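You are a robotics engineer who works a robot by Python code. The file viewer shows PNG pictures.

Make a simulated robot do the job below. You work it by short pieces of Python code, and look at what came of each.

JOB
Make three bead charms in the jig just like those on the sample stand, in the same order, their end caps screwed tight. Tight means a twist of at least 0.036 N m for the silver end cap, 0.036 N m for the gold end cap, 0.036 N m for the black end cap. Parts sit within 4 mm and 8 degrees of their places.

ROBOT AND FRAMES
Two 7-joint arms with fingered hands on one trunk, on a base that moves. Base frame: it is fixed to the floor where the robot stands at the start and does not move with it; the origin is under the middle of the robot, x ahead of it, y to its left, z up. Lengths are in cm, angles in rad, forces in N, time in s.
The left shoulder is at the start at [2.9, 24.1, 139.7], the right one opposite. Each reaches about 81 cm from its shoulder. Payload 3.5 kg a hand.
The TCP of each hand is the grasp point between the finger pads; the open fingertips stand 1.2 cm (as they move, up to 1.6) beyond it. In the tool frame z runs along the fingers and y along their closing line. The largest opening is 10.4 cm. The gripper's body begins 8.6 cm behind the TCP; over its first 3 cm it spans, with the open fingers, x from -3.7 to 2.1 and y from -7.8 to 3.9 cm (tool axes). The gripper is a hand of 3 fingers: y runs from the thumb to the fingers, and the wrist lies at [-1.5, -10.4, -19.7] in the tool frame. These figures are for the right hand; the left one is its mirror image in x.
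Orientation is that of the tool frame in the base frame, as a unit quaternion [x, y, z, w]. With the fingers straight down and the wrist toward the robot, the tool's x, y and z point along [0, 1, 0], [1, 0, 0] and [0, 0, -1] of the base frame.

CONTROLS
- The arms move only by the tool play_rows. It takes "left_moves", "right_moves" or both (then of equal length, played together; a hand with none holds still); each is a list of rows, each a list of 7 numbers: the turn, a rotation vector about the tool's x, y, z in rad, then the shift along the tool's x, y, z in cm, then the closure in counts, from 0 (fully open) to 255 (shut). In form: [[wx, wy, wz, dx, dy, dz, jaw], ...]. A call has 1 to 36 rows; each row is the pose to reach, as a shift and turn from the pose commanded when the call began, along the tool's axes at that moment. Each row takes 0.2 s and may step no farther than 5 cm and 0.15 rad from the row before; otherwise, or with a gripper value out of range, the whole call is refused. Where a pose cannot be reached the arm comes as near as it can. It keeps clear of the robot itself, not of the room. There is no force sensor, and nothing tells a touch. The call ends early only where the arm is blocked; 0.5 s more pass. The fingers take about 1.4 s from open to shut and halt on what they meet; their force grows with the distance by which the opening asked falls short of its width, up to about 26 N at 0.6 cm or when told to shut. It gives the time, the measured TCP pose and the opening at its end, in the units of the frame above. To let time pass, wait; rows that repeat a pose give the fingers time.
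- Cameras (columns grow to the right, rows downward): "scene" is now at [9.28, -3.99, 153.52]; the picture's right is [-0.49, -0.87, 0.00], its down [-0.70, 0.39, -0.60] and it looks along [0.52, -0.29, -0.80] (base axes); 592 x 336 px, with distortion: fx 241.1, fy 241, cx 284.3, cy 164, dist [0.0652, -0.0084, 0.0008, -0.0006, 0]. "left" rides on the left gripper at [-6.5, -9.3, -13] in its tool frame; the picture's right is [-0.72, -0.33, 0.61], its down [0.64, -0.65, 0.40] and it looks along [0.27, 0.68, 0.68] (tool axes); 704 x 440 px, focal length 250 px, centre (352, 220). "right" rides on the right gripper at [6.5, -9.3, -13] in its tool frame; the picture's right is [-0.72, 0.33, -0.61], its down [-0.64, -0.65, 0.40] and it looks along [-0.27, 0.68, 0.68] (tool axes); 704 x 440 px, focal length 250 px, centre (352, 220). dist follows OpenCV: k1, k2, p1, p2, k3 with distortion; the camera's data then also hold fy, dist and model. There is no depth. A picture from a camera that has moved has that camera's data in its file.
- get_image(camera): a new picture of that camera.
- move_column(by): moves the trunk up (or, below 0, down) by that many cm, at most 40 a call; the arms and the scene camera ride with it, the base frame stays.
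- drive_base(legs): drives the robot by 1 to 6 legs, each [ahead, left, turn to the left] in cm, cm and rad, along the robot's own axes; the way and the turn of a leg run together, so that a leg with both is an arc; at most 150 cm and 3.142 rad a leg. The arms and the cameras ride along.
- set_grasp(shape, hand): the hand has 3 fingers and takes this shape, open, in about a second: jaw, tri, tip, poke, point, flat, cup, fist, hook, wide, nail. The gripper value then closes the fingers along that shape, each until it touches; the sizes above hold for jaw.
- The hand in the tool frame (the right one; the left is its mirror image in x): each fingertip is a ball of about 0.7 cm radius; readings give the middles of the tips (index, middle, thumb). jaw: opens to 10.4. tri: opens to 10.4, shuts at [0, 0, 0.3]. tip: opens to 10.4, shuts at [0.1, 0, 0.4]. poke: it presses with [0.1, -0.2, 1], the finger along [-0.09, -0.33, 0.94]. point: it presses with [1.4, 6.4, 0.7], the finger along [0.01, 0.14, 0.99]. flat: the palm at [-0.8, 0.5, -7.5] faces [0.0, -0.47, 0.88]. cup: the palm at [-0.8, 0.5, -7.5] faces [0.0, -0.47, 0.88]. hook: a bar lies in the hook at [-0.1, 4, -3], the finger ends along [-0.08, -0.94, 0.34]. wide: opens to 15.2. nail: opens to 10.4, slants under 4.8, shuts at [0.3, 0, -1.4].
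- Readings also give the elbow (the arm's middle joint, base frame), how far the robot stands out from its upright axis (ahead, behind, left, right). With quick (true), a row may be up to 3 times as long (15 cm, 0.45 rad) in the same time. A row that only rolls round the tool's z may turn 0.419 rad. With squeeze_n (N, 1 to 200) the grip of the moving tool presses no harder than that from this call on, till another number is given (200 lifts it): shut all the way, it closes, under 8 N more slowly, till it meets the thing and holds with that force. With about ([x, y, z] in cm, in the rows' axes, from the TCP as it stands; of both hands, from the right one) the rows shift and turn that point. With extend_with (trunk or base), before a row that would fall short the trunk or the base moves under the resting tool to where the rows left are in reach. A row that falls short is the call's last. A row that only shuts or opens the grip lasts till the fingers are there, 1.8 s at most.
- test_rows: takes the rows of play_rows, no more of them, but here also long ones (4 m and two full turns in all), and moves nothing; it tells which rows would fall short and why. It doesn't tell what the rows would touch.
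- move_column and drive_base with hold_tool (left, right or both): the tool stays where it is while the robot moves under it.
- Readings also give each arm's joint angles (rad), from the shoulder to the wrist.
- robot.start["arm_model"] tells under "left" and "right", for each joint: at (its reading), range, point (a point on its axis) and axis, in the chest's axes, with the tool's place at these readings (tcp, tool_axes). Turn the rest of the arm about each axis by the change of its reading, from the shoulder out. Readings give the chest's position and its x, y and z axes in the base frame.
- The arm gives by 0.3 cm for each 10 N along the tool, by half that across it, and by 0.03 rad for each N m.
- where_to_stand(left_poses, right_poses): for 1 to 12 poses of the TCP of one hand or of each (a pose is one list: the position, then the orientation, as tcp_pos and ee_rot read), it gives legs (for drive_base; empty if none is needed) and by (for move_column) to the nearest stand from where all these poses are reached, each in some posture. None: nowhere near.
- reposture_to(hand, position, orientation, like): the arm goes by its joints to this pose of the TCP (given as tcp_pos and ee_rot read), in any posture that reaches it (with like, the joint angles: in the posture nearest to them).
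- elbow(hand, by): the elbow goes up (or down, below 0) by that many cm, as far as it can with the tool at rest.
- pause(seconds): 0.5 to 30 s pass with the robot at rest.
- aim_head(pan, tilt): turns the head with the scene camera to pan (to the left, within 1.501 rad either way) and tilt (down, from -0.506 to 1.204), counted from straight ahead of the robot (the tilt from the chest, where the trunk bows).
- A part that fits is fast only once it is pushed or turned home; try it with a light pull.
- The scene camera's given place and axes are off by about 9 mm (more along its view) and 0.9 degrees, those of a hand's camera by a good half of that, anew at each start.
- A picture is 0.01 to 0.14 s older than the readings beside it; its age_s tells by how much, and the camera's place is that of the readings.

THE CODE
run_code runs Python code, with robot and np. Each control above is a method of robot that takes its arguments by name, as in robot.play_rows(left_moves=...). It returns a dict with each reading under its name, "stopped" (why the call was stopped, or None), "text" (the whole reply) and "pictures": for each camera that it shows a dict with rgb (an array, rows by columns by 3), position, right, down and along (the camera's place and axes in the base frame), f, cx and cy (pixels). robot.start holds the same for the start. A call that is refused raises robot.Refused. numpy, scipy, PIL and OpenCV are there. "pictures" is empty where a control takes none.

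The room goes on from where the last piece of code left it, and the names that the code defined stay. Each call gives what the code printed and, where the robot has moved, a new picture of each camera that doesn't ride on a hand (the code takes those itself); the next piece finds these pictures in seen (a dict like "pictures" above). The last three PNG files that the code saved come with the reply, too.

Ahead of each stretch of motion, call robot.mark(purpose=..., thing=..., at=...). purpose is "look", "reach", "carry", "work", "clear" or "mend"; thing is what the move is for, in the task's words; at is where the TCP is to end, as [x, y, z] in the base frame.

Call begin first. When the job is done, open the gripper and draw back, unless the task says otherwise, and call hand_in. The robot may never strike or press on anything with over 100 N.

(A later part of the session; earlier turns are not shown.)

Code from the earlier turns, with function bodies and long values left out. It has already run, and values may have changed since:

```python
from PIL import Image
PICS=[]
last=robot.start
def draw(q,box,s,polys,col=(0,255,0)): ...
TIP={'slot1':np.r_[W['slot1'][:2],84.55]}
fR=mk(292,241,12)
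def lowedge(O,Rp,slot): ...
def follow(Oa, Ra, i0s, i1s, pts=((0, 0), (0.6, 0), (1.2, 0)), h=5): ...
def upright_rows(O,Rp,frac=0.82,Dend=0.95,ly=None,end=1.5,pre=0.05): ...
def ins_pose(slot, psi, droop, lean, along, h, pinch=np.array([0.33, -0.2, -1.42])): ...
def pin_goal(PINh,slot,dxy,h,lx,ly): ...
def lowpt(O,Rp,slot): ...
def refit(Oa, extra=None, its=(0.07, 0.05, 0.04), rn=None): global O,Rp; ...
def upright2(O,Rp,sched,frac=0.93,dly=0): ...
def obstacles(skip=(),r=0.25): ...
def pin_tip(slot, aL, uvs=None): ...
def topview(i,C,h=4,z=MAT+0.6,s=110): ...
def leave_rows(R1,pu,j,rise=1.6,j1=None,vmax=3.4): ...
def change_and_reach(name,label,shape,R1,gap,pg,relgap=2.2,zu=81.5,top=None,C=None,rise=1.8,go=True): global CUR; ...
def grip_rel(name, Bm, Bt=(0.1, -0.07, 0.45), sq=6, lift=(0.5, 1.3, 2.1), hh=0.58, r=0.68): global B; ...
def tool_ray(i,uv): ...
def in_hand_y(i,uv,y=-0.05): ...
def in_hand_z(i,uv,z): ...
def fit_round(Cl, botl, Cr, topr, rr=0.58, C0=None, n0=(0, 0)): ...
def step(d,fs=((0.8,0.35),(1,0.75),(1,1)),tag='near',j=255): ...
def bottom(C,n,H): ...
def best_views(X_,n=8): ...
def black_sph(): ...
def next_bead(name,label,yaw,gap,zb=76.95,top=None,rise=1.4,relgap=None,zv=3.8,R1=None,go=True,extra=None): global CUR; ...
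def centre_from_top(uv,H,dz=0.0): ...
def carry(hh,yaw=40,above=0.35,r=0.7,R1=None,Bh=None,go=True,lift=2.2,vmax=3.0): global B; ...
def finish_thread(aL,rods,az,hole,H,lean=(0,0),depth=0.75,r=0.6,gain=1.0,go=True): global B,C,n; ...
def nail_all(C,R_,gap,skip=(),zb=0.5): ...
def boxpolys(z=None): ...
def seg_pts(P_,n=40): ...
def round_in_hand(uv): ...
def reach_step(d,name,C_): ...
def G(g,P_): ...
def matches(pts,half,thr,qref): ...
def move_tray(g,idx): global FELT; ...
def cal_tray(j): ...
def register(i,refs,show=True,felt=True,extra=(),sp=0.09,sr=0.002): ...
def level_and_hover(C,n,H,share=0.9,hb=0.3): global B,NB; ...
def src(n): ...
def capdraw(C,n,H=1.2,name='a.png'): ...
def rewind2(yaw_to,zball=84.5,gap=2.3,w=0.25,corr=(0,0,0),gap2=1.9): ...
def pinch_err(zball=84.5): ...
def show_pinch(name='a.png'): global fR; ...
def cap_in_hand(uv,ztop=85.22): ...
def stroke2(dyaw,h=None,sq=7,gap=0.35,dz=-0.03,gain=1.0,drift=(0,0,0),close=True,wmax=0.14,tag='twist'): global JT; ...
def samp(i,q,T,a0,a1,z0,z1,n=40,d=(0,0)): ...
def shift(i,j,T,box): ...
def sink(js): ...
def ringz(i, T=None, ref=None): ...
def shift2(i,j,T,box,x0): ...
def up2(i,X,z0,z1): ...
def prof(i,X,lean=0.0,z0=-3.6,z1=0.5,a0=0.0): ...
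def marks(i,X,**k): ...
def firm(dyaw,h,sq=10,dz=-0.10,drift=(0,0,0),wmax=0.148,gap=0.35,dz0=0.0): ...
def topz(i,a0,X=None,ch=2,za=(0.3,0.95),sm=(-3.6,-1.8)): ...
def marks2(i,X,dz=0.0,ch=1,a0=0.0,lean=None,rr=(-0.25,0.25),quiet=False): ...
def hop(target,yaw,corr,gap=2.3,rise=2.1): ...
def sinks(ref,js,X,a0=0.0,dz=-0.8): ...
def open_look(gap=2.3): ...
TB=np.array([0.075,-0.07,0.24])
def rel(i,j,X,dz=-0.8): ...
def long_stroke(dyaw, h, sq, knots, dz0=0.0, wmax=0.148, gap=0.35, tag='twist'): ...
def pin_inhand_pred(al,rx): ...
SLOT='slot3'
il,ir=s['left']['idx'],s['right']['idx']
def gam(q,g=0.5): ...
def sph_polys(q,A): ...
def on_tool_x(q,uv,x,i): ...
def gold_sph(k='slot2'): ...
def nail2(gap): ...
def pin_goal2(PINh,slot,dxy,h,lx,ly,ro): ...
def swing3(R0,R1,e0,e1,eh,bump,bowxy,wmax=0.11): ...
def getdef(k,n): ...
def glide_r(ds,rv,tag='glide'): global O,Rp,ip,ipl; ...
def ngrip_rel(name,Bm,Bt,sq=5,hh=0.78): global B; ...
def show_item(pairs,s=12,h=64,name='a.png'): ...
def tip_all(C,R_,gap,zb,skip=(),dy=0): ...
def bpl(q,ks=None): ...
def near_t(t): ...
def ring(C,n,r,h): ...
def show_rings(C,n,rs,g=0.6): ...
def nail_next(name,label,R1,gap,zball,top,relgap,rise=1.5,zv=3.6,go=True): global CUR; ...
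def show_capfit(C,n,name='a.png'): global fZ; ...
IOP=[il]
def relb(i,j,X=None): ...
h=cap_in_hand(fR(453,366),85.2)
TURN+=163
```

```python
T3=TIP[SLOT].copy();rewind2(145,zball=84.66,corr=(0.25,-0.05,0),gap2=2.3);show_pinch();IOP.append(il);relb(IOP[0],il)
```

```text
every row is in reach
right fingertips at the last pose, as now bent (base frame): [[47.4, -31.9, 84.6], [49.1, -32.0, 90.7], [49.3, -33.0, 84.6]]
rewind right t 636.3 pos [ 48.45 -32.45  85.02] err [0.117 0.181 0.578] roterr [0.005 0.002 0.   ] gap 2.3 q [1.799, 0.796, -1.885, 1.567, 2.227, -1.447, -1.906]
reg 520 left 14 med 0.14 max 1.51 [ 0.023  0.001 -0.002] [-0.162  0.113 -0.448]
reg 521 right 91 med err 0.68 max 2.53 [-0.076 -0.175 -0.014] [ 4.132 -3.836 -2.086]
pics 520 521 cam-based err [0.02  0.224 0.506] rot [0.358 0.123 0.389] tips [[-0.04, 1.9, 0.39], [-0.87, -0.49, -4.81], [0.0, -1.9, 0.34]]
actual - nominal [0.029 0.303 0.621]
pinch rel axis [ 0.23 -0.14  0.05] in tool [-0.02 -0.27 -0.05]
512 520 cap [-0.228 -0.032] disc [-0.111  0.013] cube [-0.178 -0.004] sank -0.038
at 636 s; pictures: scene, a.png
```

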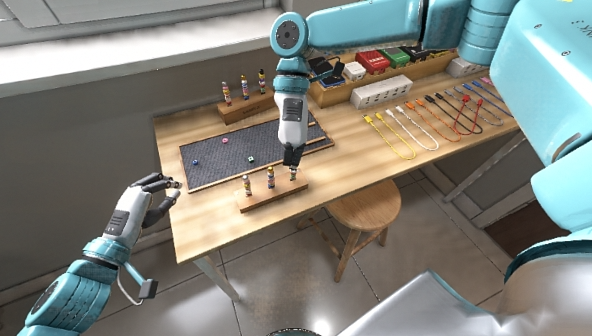

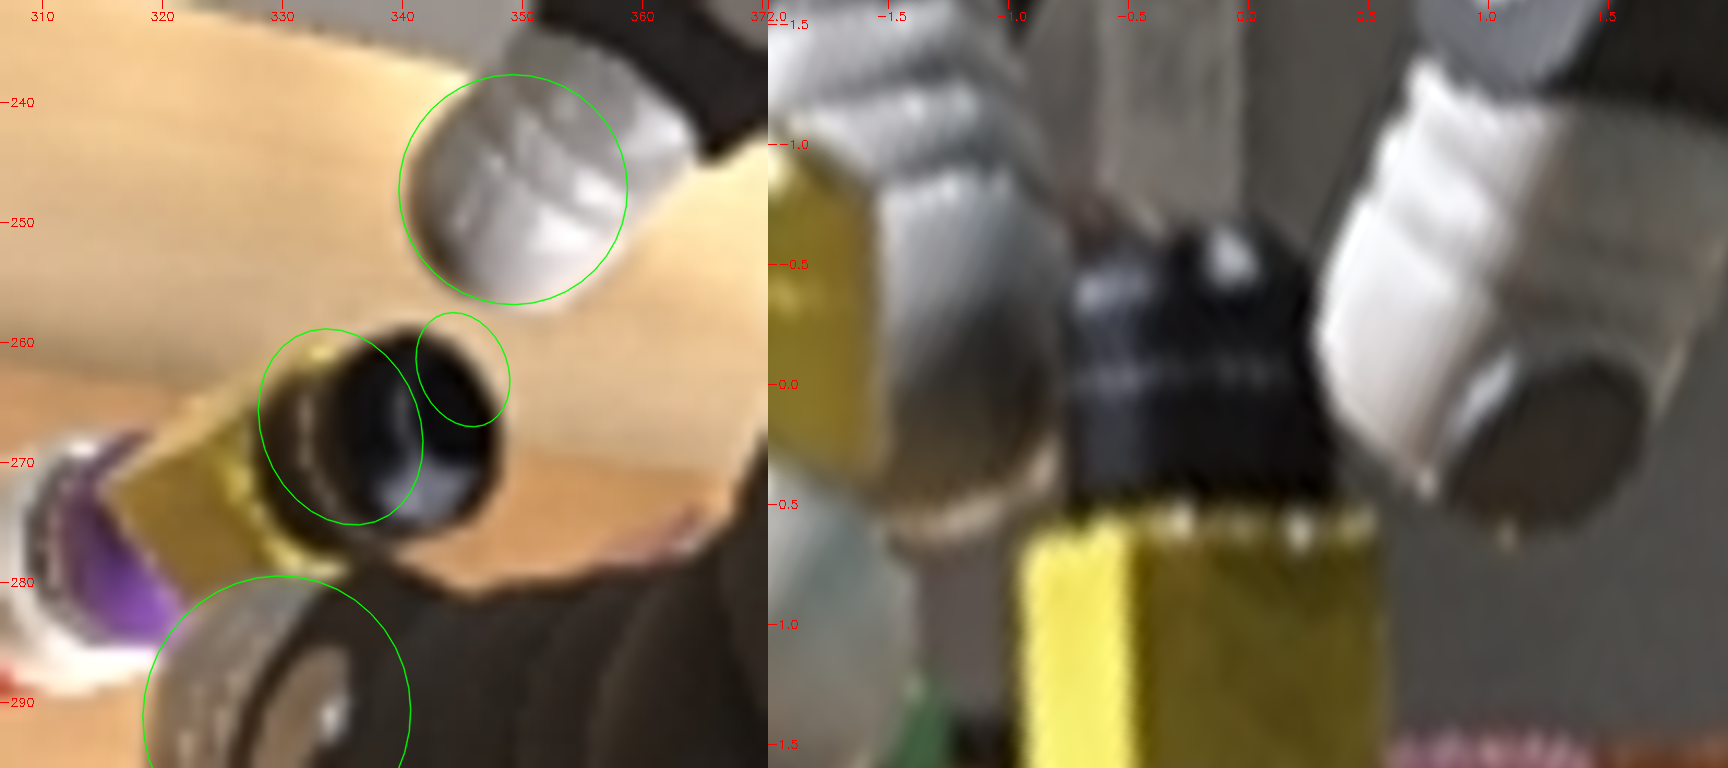

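```python
h=cap_in_hand(fR(452,412),85.19)
long_stroke(-163,h,6.5,[(0.2,(-0.18,0.02,0)),(0.5,(-0.28,0.04,0)),(1.0,(-0.3,0.1,-0.03))],dz0=-0.04);show_pinch();print(last['right_finger_gap']);TURN+=163
```

```text
cap rel TIP [ 0.24 -0.1 ] in hand [ 0.03 -0.05  0.24] want [ 0.075 -0.07   0.24 ]
every row is in reach
right fingertips at the last pose, as now bent (base frame): [[50.0, -33.1, 84.4], [47.6, -33.2, 89.5], [46.4, -31.9, 84.5]]
twist right t 641.7 pos [ 48.32 -32.48  84.83] err [0.22  0.218 0.449] roterr [ 0.007  0.005 -0.006] gap 1.01 q [1.791, 0.962, -1.934, 2.414, 0.703, -1.511, 1.885]
reg 522 left 12 med 0.11 max 0.91 [-0.006  0.008 -0.003] [-0.341  0.093 -0.682]
reg 523 right 226 med err 0.18 max 3.12 [-0.122  0.097 -0.004] [0.152 2.993 2.996]
pics 522 523 cam-based err [0.084 0.253 0.533] rot [ 0.158  0.144 -0.424] tips [[0.18, 1.02, 0.46], [-0.8, -0.12, -5.86], [-0.02, -1.13, 0.18]]
actual - nominal [0.089 0.313 0.657]
pinch rel axis [0.   0.01 0.18] in tool [ 0.01 -0.   -0.18]
1.01
at 642 s; pictures: scene, a.png
```

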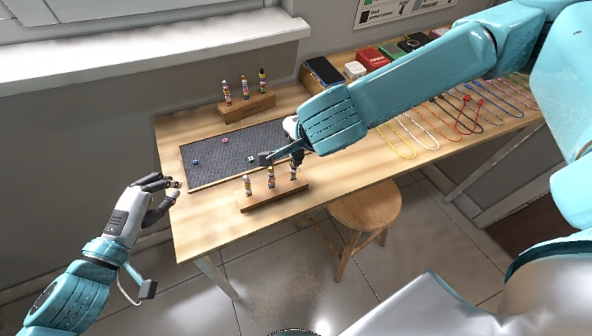

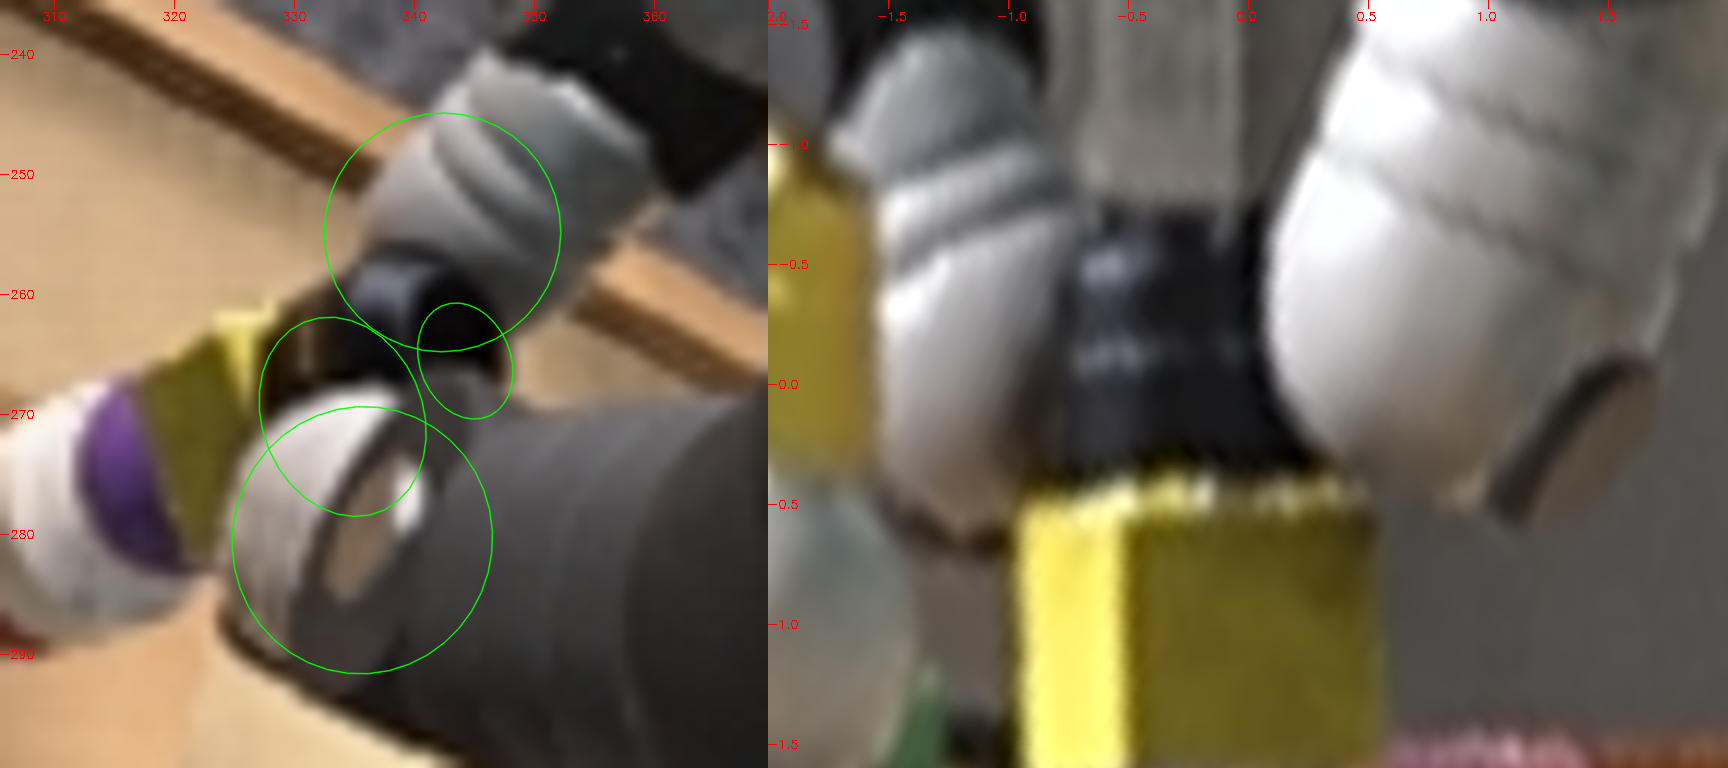

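```python
rewind2(145,zball=84.62,corr=(0.12,-0.05,0),gap2=2.3);show_pinch();IOP.append(il);relb(IOP[0],il);print(TURN)
```

```text
every row is in reach
right fingertips at the last pose, as now bent (base frame): [[47.3, -31.8, 84.4], [49.0, -31.8, 90.7], [49.2, -33.0, 84.6]]
rewind right t 645.8 pos [ 48.27 -32.27  84.83] err [0.097 0.294 0.496] roterr [-0.003  0.001  0.003] gap 2.43 q [1.803, 0.778, -1.899, 1.552, 2.246, -1.457, -1.904]
reg 524 left 13 med 0.13 max 1.35 [-0.014  0.011 -0.024] [-0.096  0.118 -0.408]
reg 525 right 79 med err 0.69 max 2.56 [-0.118 -0.115 -0.051] [ 1.292 -2.143 -2.517]
pics 524 525 cam-based err [-0.039  0.357  0.428] rot [-0.131 -0.078  0.378] tips [[-0.05, 1.97, 0.34], [-0.99, -0.38, -4.66], [-0.06, -1.89, 0.25]]
actual - nominal [-0.022  0.42   0.559]
pinch rel axis [ 0.01  0.06 -0.1 ] in tool [-0.05  0.02  0.1 ]
512 524 cap [ 0.03  -0.058] disc [0.022 0.002] cube [0.042 0.003] sank -0.061
554
at 646 s; pictures: scene, a.png
```

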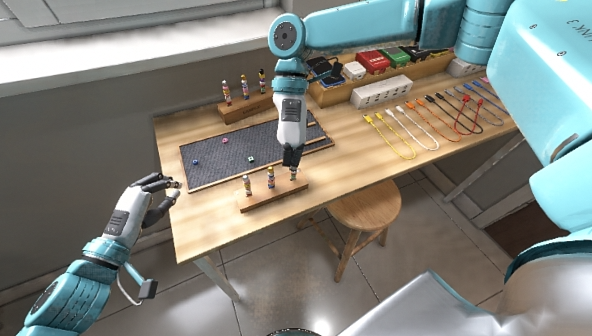

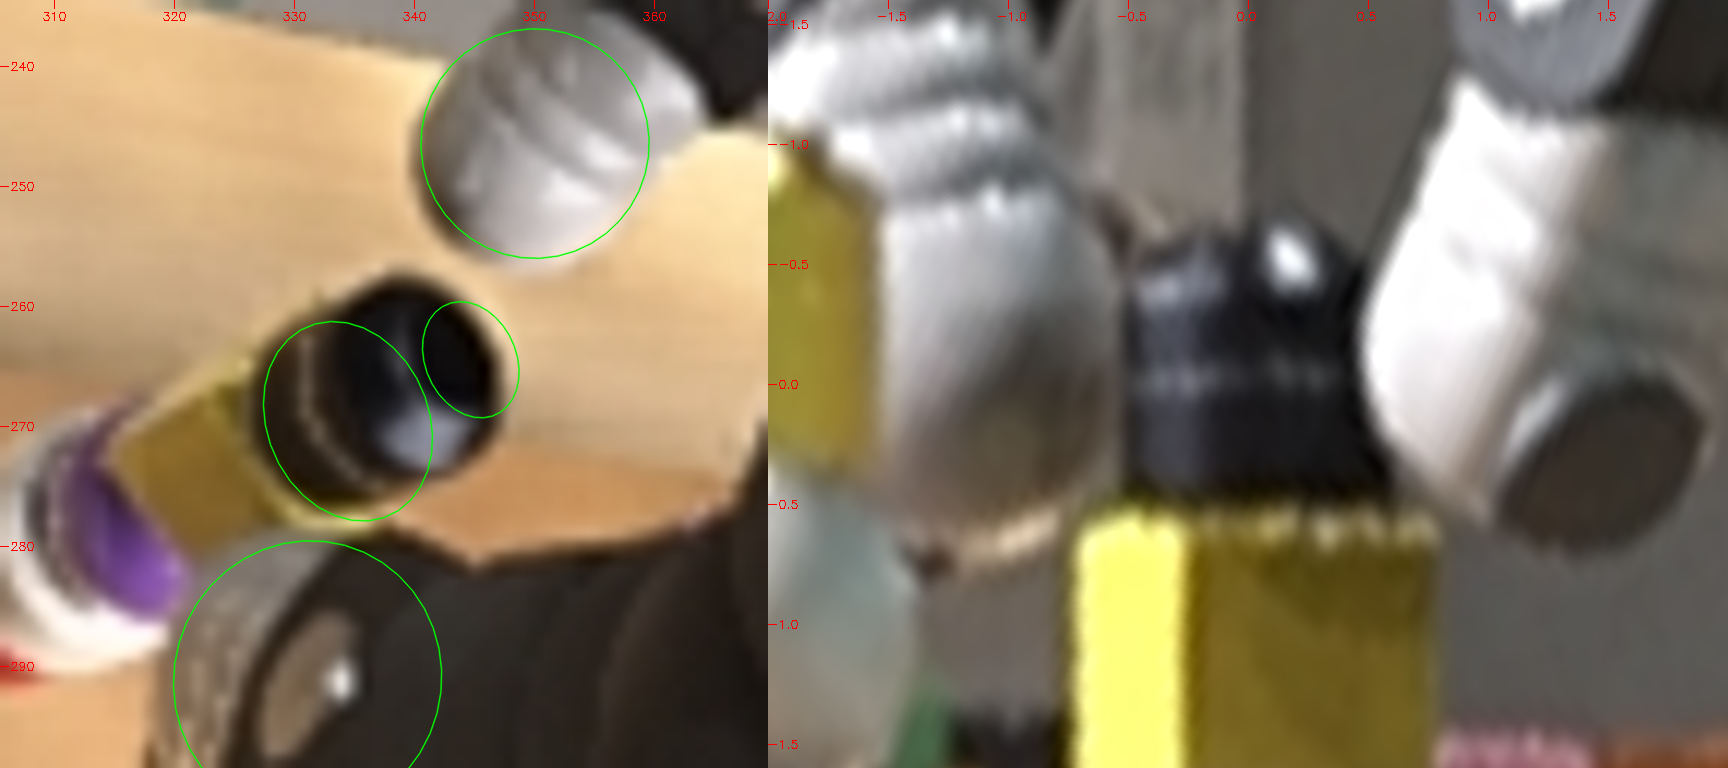

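```python
h=cap_in_hand(fR(451,354),85.16)
long_stroke(-163,h,6.5,[(0.5,(-0.1,0.03,-0.02)),(1.0,(-0.12,0.1,-0.08))],dz0=0.08);show_pinch();print(last['right_finger_gap']);TURN+=163
```

```text
cap rel TIP [-0.05 -0.09] in hand [ 0.23 -0.11  0.24] want [ 0.075 -0.07   0.24 ]
every row is in reach
right fingertips at the last pose, as now bent (base frame): [[50.0, -33.2, 84.4], [47.5, -33.4, 89.5], [46.3, -32.0, 84.5]]
twist right t 651.5 pos [ 48.27 -32.72  84.97] err [0.24  0.065 0.654] roterr [-0.003 -0.    -0.008] gap 0.73 q [1.731, 0.983, -1.895, 2.423, 0.649, -1.524, 1.876]
reg 526 left 14 med 0.11 max 0.47 [ 0.005 -0.025 -0.013] [-0.434  0.002  0.296]
reg 527 right 223 med err 0.19 max 3.17 [-0.035  0.048 -0.026] [0.333 4.892 1.483]
pics 526 527 cam-based err [0.083 0.097 0.587] rot [-0.278 -0.093 -0.36 ] tips [[0.08, 0.91, 0.39], [-0.99, -0.26, -5.76], [-0.04, -1.32, 0.31]]
actual - nominal [0.079 0.181 0.699]
pinch rel axis [-0.06 -0.23  0.16] in tool [-0.24  0.01 -0.16]
0.73
at 652 s; pictures: scene, a.png
```

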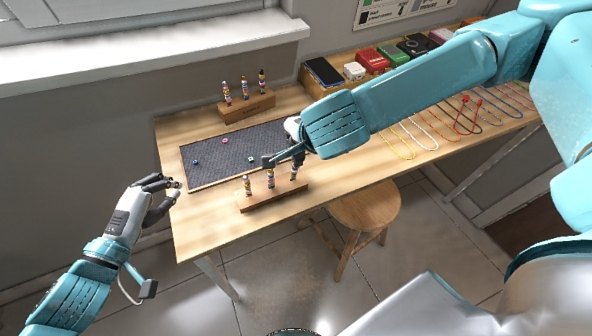

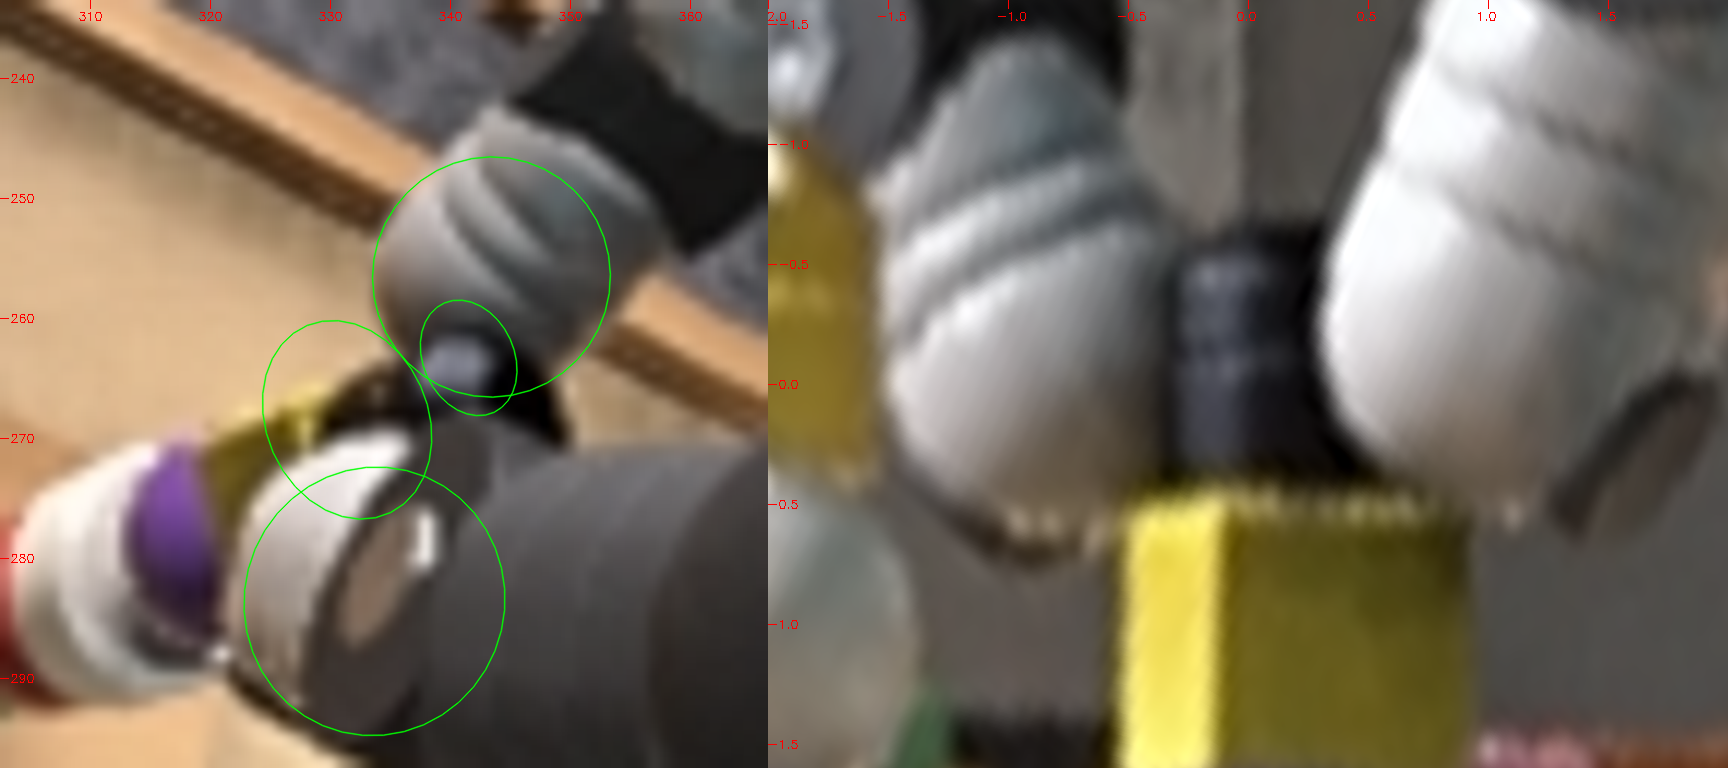

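```python
rewind2(145,zball=84.6,corr=(0.1,-0.1,0),gap2=2.3);show_pinch();IOP.append(il);relb(IOP[0],il);print(TURN)
```

```text
every row is in reach
right fingertips at the last pose, as now bent (base frame): [[47.5, -31.9, 84.3], [48.9, -31.7, 90.5], [49.3, -33.0, 84.4]]
rewind right t 656.0 pos [ 48.25 -32.21  84.84] err [0.094 0.3   0.559] roterr [0.007 0.006 0.003] gap 2.25 q [1.777, 0.792, -1.869, 1.564, 2.222, -1.449, -1.906]
reg 528 left 13 med 0.11 max 0.3 [ 0.026 -0.     0.011] [-0.174  0.103 -0.804]
reg 529 right 84 med err 0.68 max 2.57 [-0.093 -0.151 -0.023] [ 2.224 -2.148 -3.114]
pics 528 529 cam-based err [-0.04   0.32   0.385] rot [0.284 0.32  0.371] tips [[0.04, 1.96, 0.43], [-0.85, -0.39, -4.77], [-0.03, -1.93, 0.33]]
actual - nominal [-0.024  0.356  0.525]
pinch rel axis [-0.    0.08 -0.17] in tool [-0.06  0.05  0.18]
512 528 cap [-0.019 -0.086] disc [ 0.015 -0.009] cube [ 0.006 -0.019] sank -0.076
717
at 656 s; pictures: scene, a.png
```

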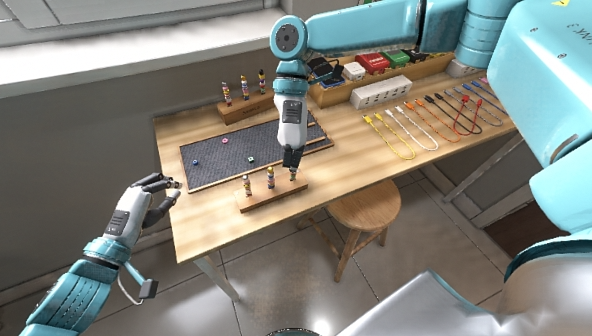

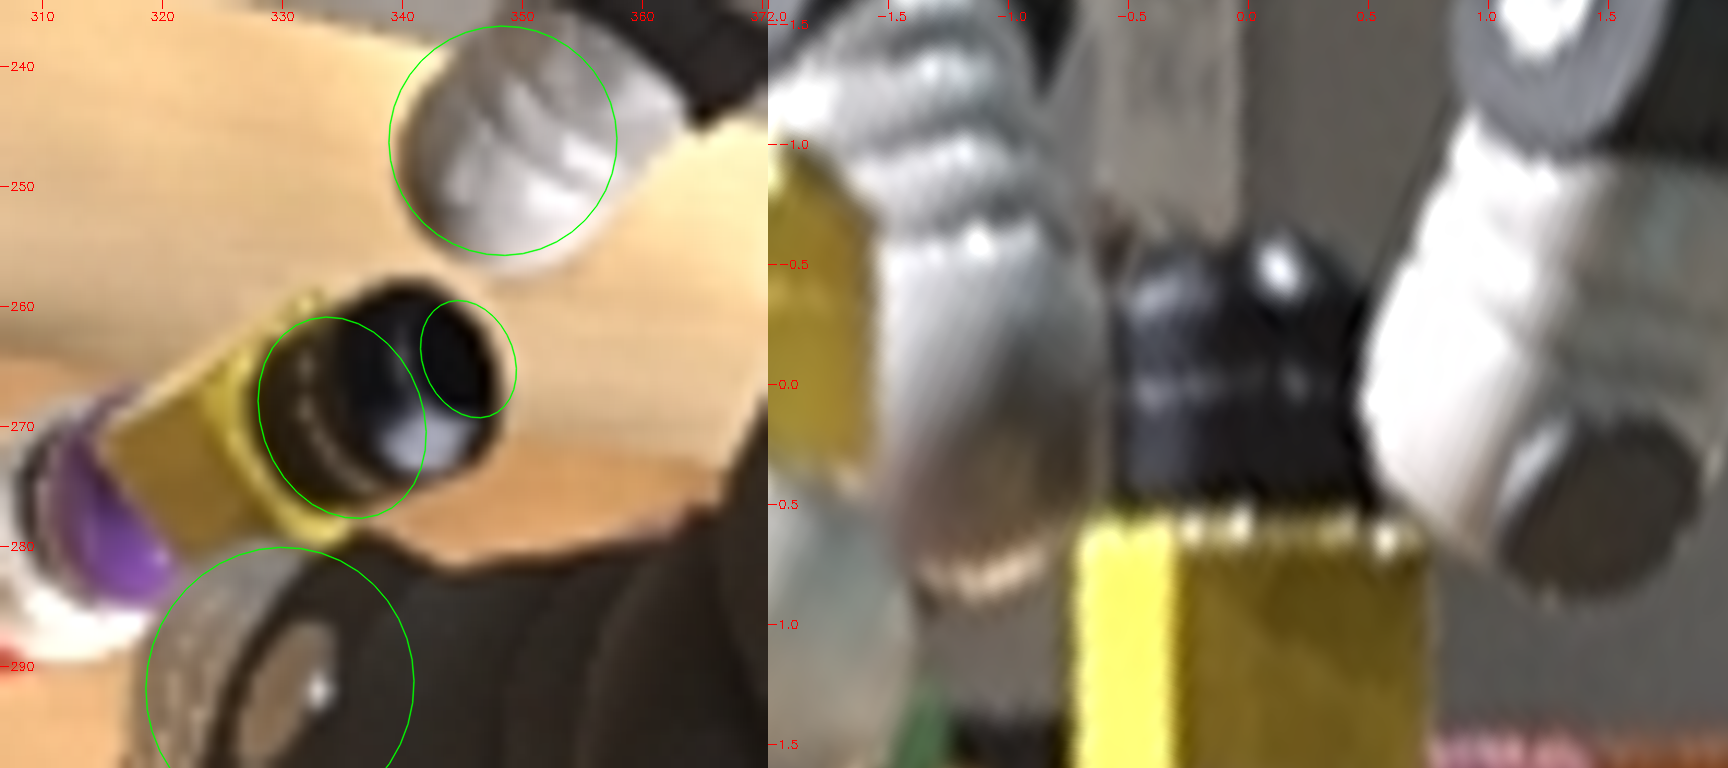

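```python
h=cap_in_hand(fR(453,362),85.14);h=TB+(h-TB)*[0.5,0.8,0]
long_stroke(-163,h,6.5,[(0.5,(-0.1,0.03,-0.02)),(1.0,(-0.12,0.1,-0.1))],dz0=0.12);show_pinch();print(last['right_finger_gap']);TURN+=163
```

```text
cap rel TIP [-0.   -0.05] in hand [ 0.18 -0.14  0.24] want [ 0.075 -0.07   0.24 ]
every row is in reach
right fingertips at the last pose, as now bent (base frame): [[50.0, -33.1, 84.3], [47.6, -33.2, 89.4], [46.3, -31.9, 84.4]]
twist right t 661.3 pos [ 48.24 -32.69  84.83] err [ 0.145 -0.049  0.565] roterr [-0.005 -0.008 -0.01 ] gap 0.31 q [1.784, 0.953, -1.948, 2.419, 0.67, -1.531, 1.902]
reg 530 left 13 med 0.16 max 0.58 [-0.004 -0.046 -0.036] [-0.242  0.263  0.922]
reg 531 right 222 med err 0.2 max 3.39 [-0.036  0.07  -0.007] [0.247 4.065 3.857]
pics 530 531 cam-based err [0.052 0.014 0.503] rot [-0.479 -0.495 -0.605] tips [[0.19, 0.38, 0.35], [-0.96, -0.32, -5.78], [-0.37, -1.01, 0.3]]
actual - nominal [0.047 0.085 0.608]
pinch rel axis [-0.03 -0.17  0.03] in tool [-0.17  0.02 -0.02]
0.31
at 661 s; pictures: scene, a.png
```

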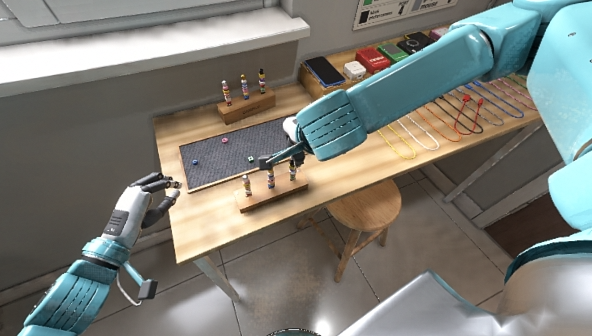

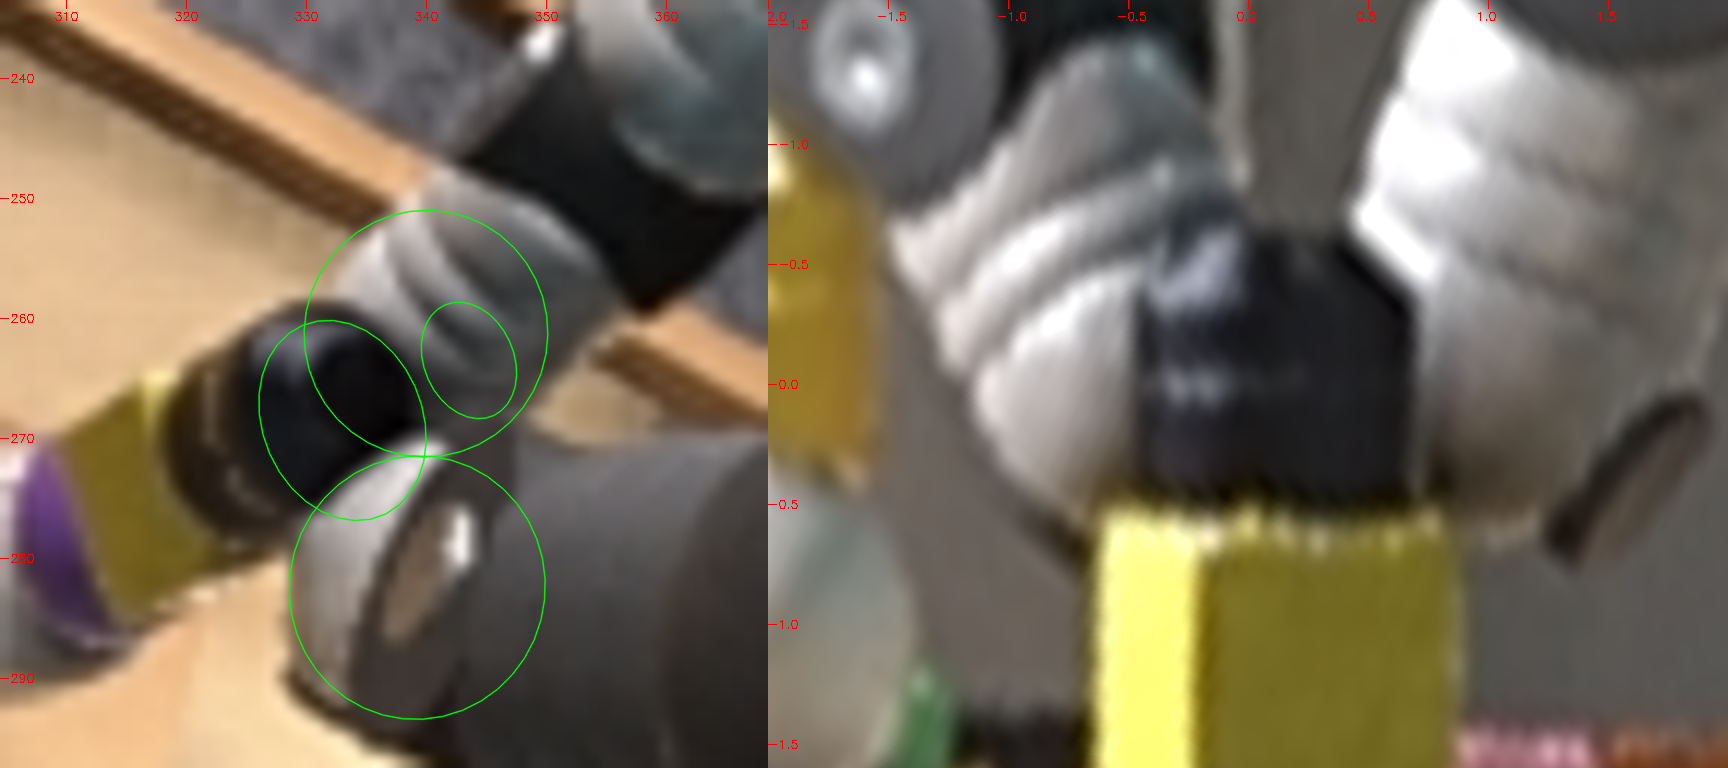

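```python
open_look();relb(IOP[0],il)
```

```text
open right t 662.7 pos [ 48.2  -32.43  84.73] err [0.091 0.265 0.448] roterr [0.004 0.004 0.004] gap 2.54 q [1.784, 0.946, -1.946, 2.416, 0.675, -1.529, 1.901]
reg 532 left 13 med 0.13 max 0.49 [-0.004 -0.011 -0.013] [-0.521 -0.128  0.27 ]
reg 533 right 225 med err 0.18 max 3.28 [-0.248 -0.035  0.026] [1.819 3.053 0.131]
pics 532 533 cam-based err [0.081 0.27  0.438] rot [-0.04   0.183  0.234] tips [[-0.01, 1.92, 0.42], [-0.85, -0.42, -4.73], [-0.09, -2.04, 0.24]]
actual - nominal [0.09  0.287 0.56 ]
512 532 cap [ 0.001 -0.117] disc [ 0.029 -0.01 ] cube [ 0.029 -0.029] sank -0.107
at 663 s; pictures: scene, a.png
```

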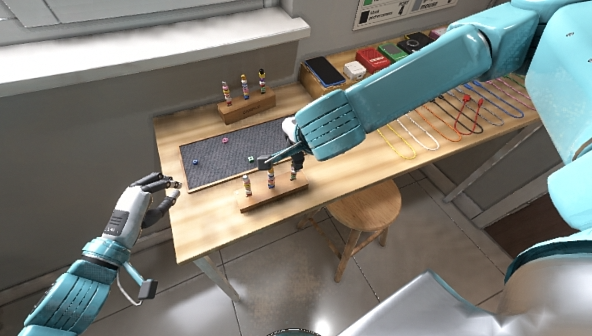

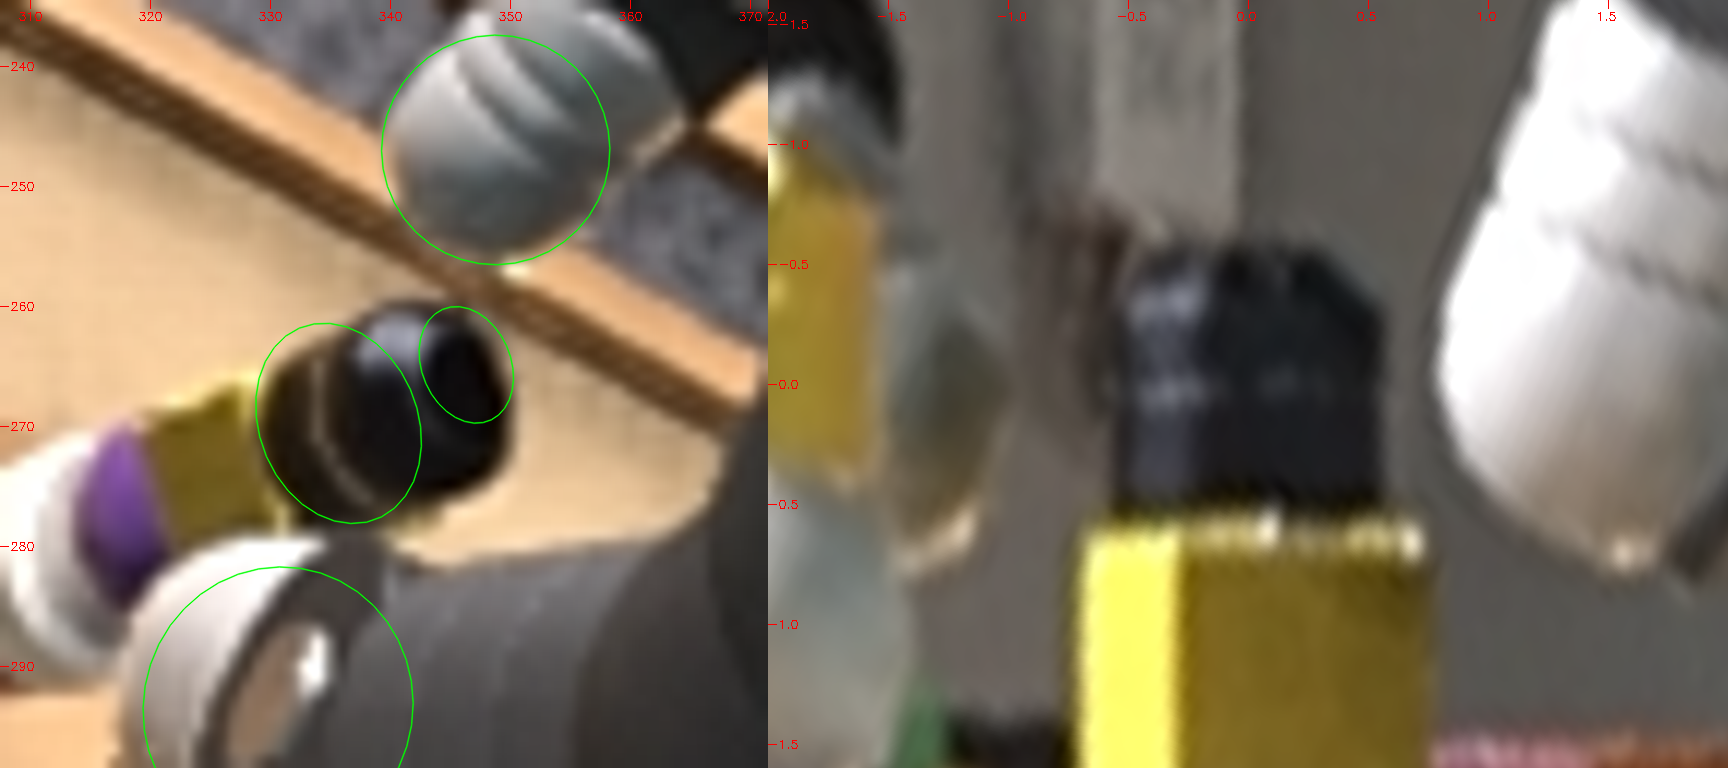

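```python
IOP.append(il);rewind2(140,zball=84.56,corr=(0.1,-0.12,0),gap2=2.3);show_pinch();IOP.append(il);relb(IOP[0],il);print(TURN)
```

```text
every row is in reach
right fingertips at the last pose, as now bent (base frame): [[46.8, -31.2, 84.4], [49.1, -31.9, 89.6], [49.8, -33.7, 84.5]]
rewind right t 666.0 pos [ 48.21 -32.39  84.76] err [0.052 0.218 0.41 ] roterr [ 0.01  -0.     0.003] gap 2.45 q [1.815, 0.815, -1.908, 1.59, 2.243, -1.398, -1.838]
reg 534 left 13 med 0.14 max 1.41 [-0.012  0.001 -0.022] [-0.169  0.142 -0.308]
reg 535 right 82 med err 0.39 max 1.42 [-0.026 -0.055 -0.012] [ 1.572 -1.97  -2.676]
pics 534 535 cam-based err [0.029 0.302 0.377] rot [0.496 0.05  0.44 ] tips [[0.02, 1.79, 0.36], [-0.85, -0.42, -4.73], [-0.09, -2.04, 0.24]]
actual - nominal [0.047 0.36  0.489]
pinch rel axis [ 0.06 -0.04 -0.07] in tool [-0.   -0.07  0.07]
512 534 cap [-0.012 -0.102] disc [ 0.031 -0.009] cube [ 0.038 -0.023] sank -0.093
880
at 666 s; pictures: scene, a.png
```

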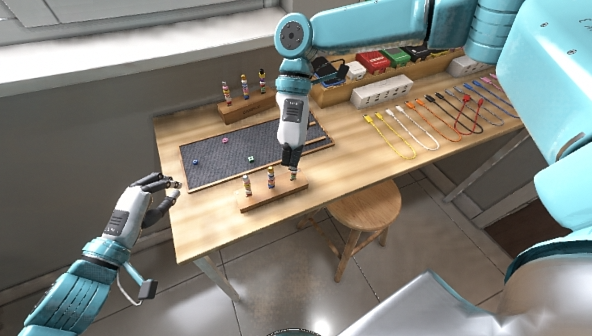

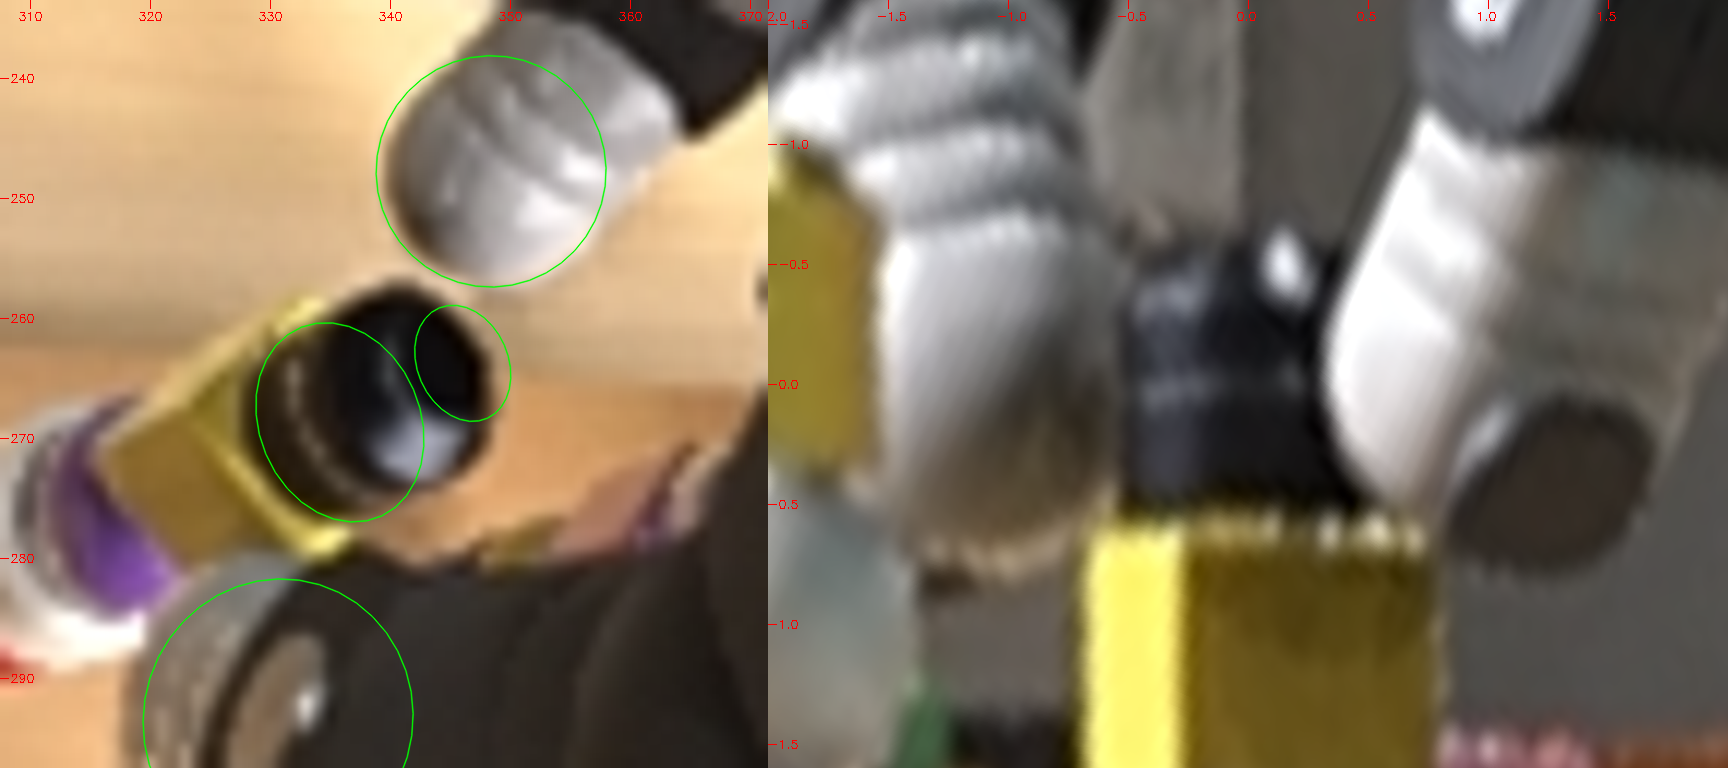

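```python
h=cap_in_hand(fR(443,360),85.12);h=TB+(h-TB)*[0.7,0.8,0]
firm(-80,h,sq=9.5,dz=-0.05,drift=(-0.1,0.03,0),dz0=0.06);print(last['right_finger_gap']);TURN+=80;relb(IOP[0],il)
```

```text
cap rel TIP [-0.05 -0.06] in hand [0.15 0.   0.24] want [ 0.075 -0.07   0.24 ]
every row is in reach
right fingertips at the last pose, as now bent (base frame): [[49.1, -30.9, 84.4], [48.8, -33.2, 89.6], [47.2, -34.2, 84.6]]
twist right t 669.6 pos [ 48.52 -32.52  85.05] err [0.442 0.126 0.704] roterr [ 0.001 -0.01  -0.006] gap 0.23 q [1.986, 1.199, -2.128, 2.121, 1.59, -0.597, -0.22]
reg 536 left 10 med 0.18 max 1.29 [ 0.007  0.025 -0.019] [ 0.993  0.88  -2.052]
reg 537 right 24 med err 0.48 max 2.28 [-0.15  -0.089 -0.032] [ 0.372 -0.27   1.107]
pics 536 537 cam-based err [-0.012  0.301  0.568] rot [-0.01   0.197 -0.449] tips [[0.09, 0.95, 0.35], [-0.77, -0.42, -4.75], [-0.44, -0.91, 0.26]]
actual - nominal [-0.002  0.372  0.665]
pinch rel axis [-0.17 -0.    0.17] in tool [ 0.15 -0.09 -0.17]
0.23
512 536 cap [0.285 0.138] disc [ 0.209 -0.001] cube [ 0.344 -0.034] sank 0.131
at 670 s; pictures: scene, a.png
```

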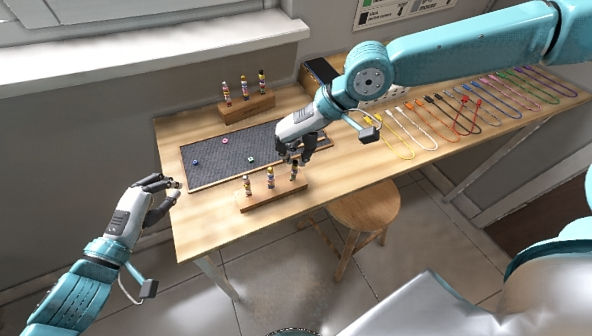

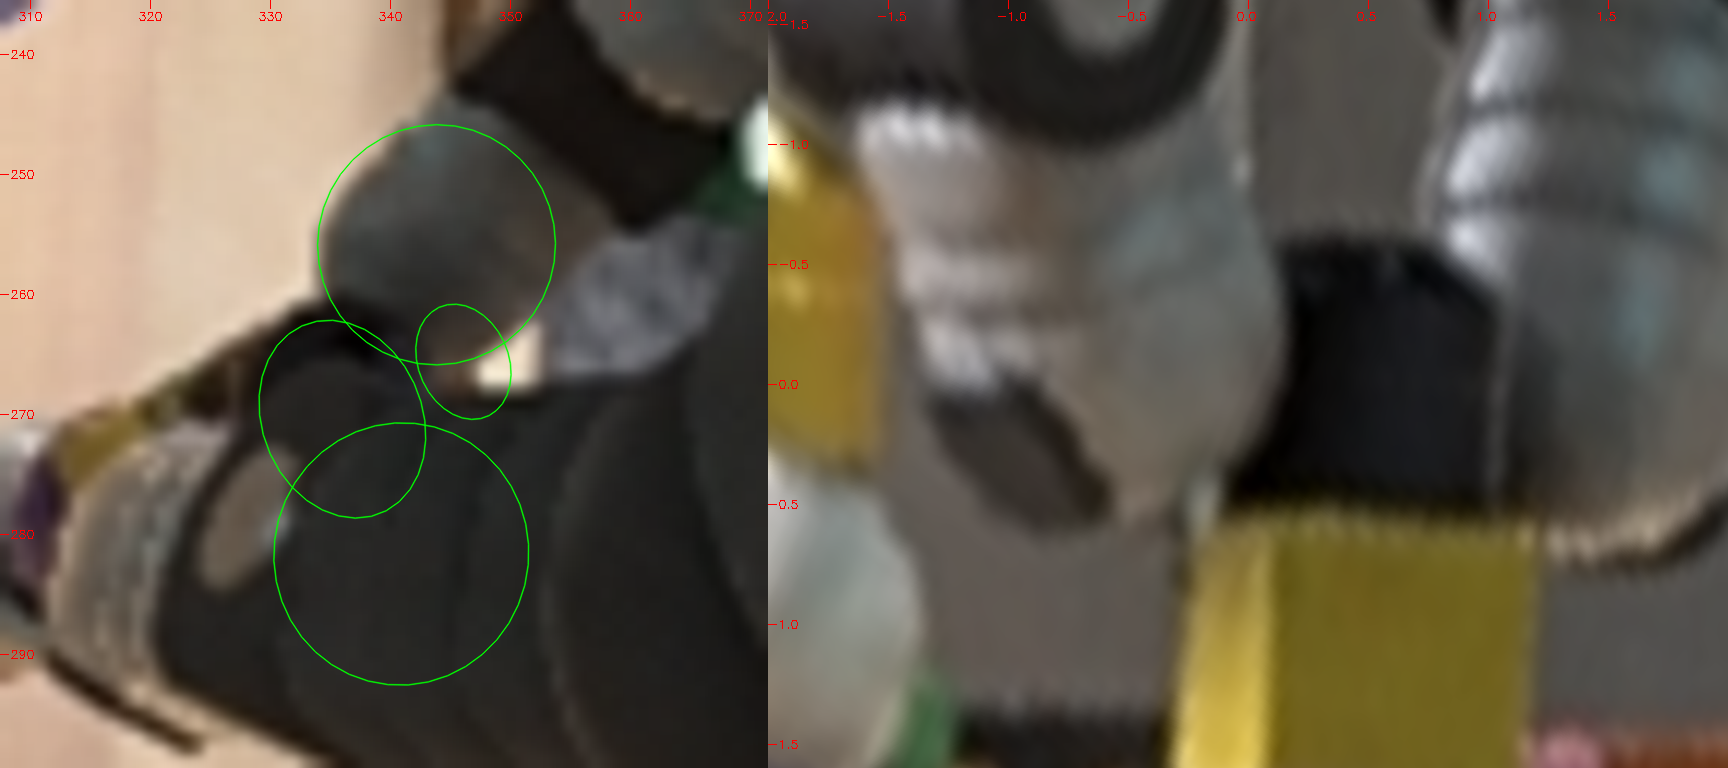

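```python
IBAD=ir;open_look(2.6);relb(IOP[0],il);IOP.append(il)
Image.fromarray(np.hstack([draw(gam(PICS[i],0.7),(290,200,450,360),5,[]) for i in(IBAD,ir)])).save('b.png')
```

```text
open right t 671.0 pos [ 48.16 -32.53  84.93] err [0.092 0.114 0.549] roterr [-0.003  0.    -0.   ] gap 2.59 q [1.984, 1.201, -2.131, 2.124, 1.59, -0.602, -0.215]
reg 538 left 14 med 0.08 max 0.63 [-0.011 -0.011 -0.024] [-0.415 -0.035  0.296]
reg 539 right 24 med err 0.5 max 2.17 [-0.152 -0.091 -0.05 ] [ 0.773 -0.105  1.402]
pics 538 539 cam-based err [0.014 0.263 0.497] rot [-0.013  0.04   0.028] tips [[-0.01, 1.98, 0.45], [-0.77, -0.42, -4.75], [0.03, -2.22, 0.27]]
actual - nominal [0.013 0.338 0.63 ]
512 538 cap [-0.129  0.152] disc [ 0.009 -0.014] cube [-0.003 -0.067] sank 0.169
at 671 s; pictures: scene, a.png, b.png
```

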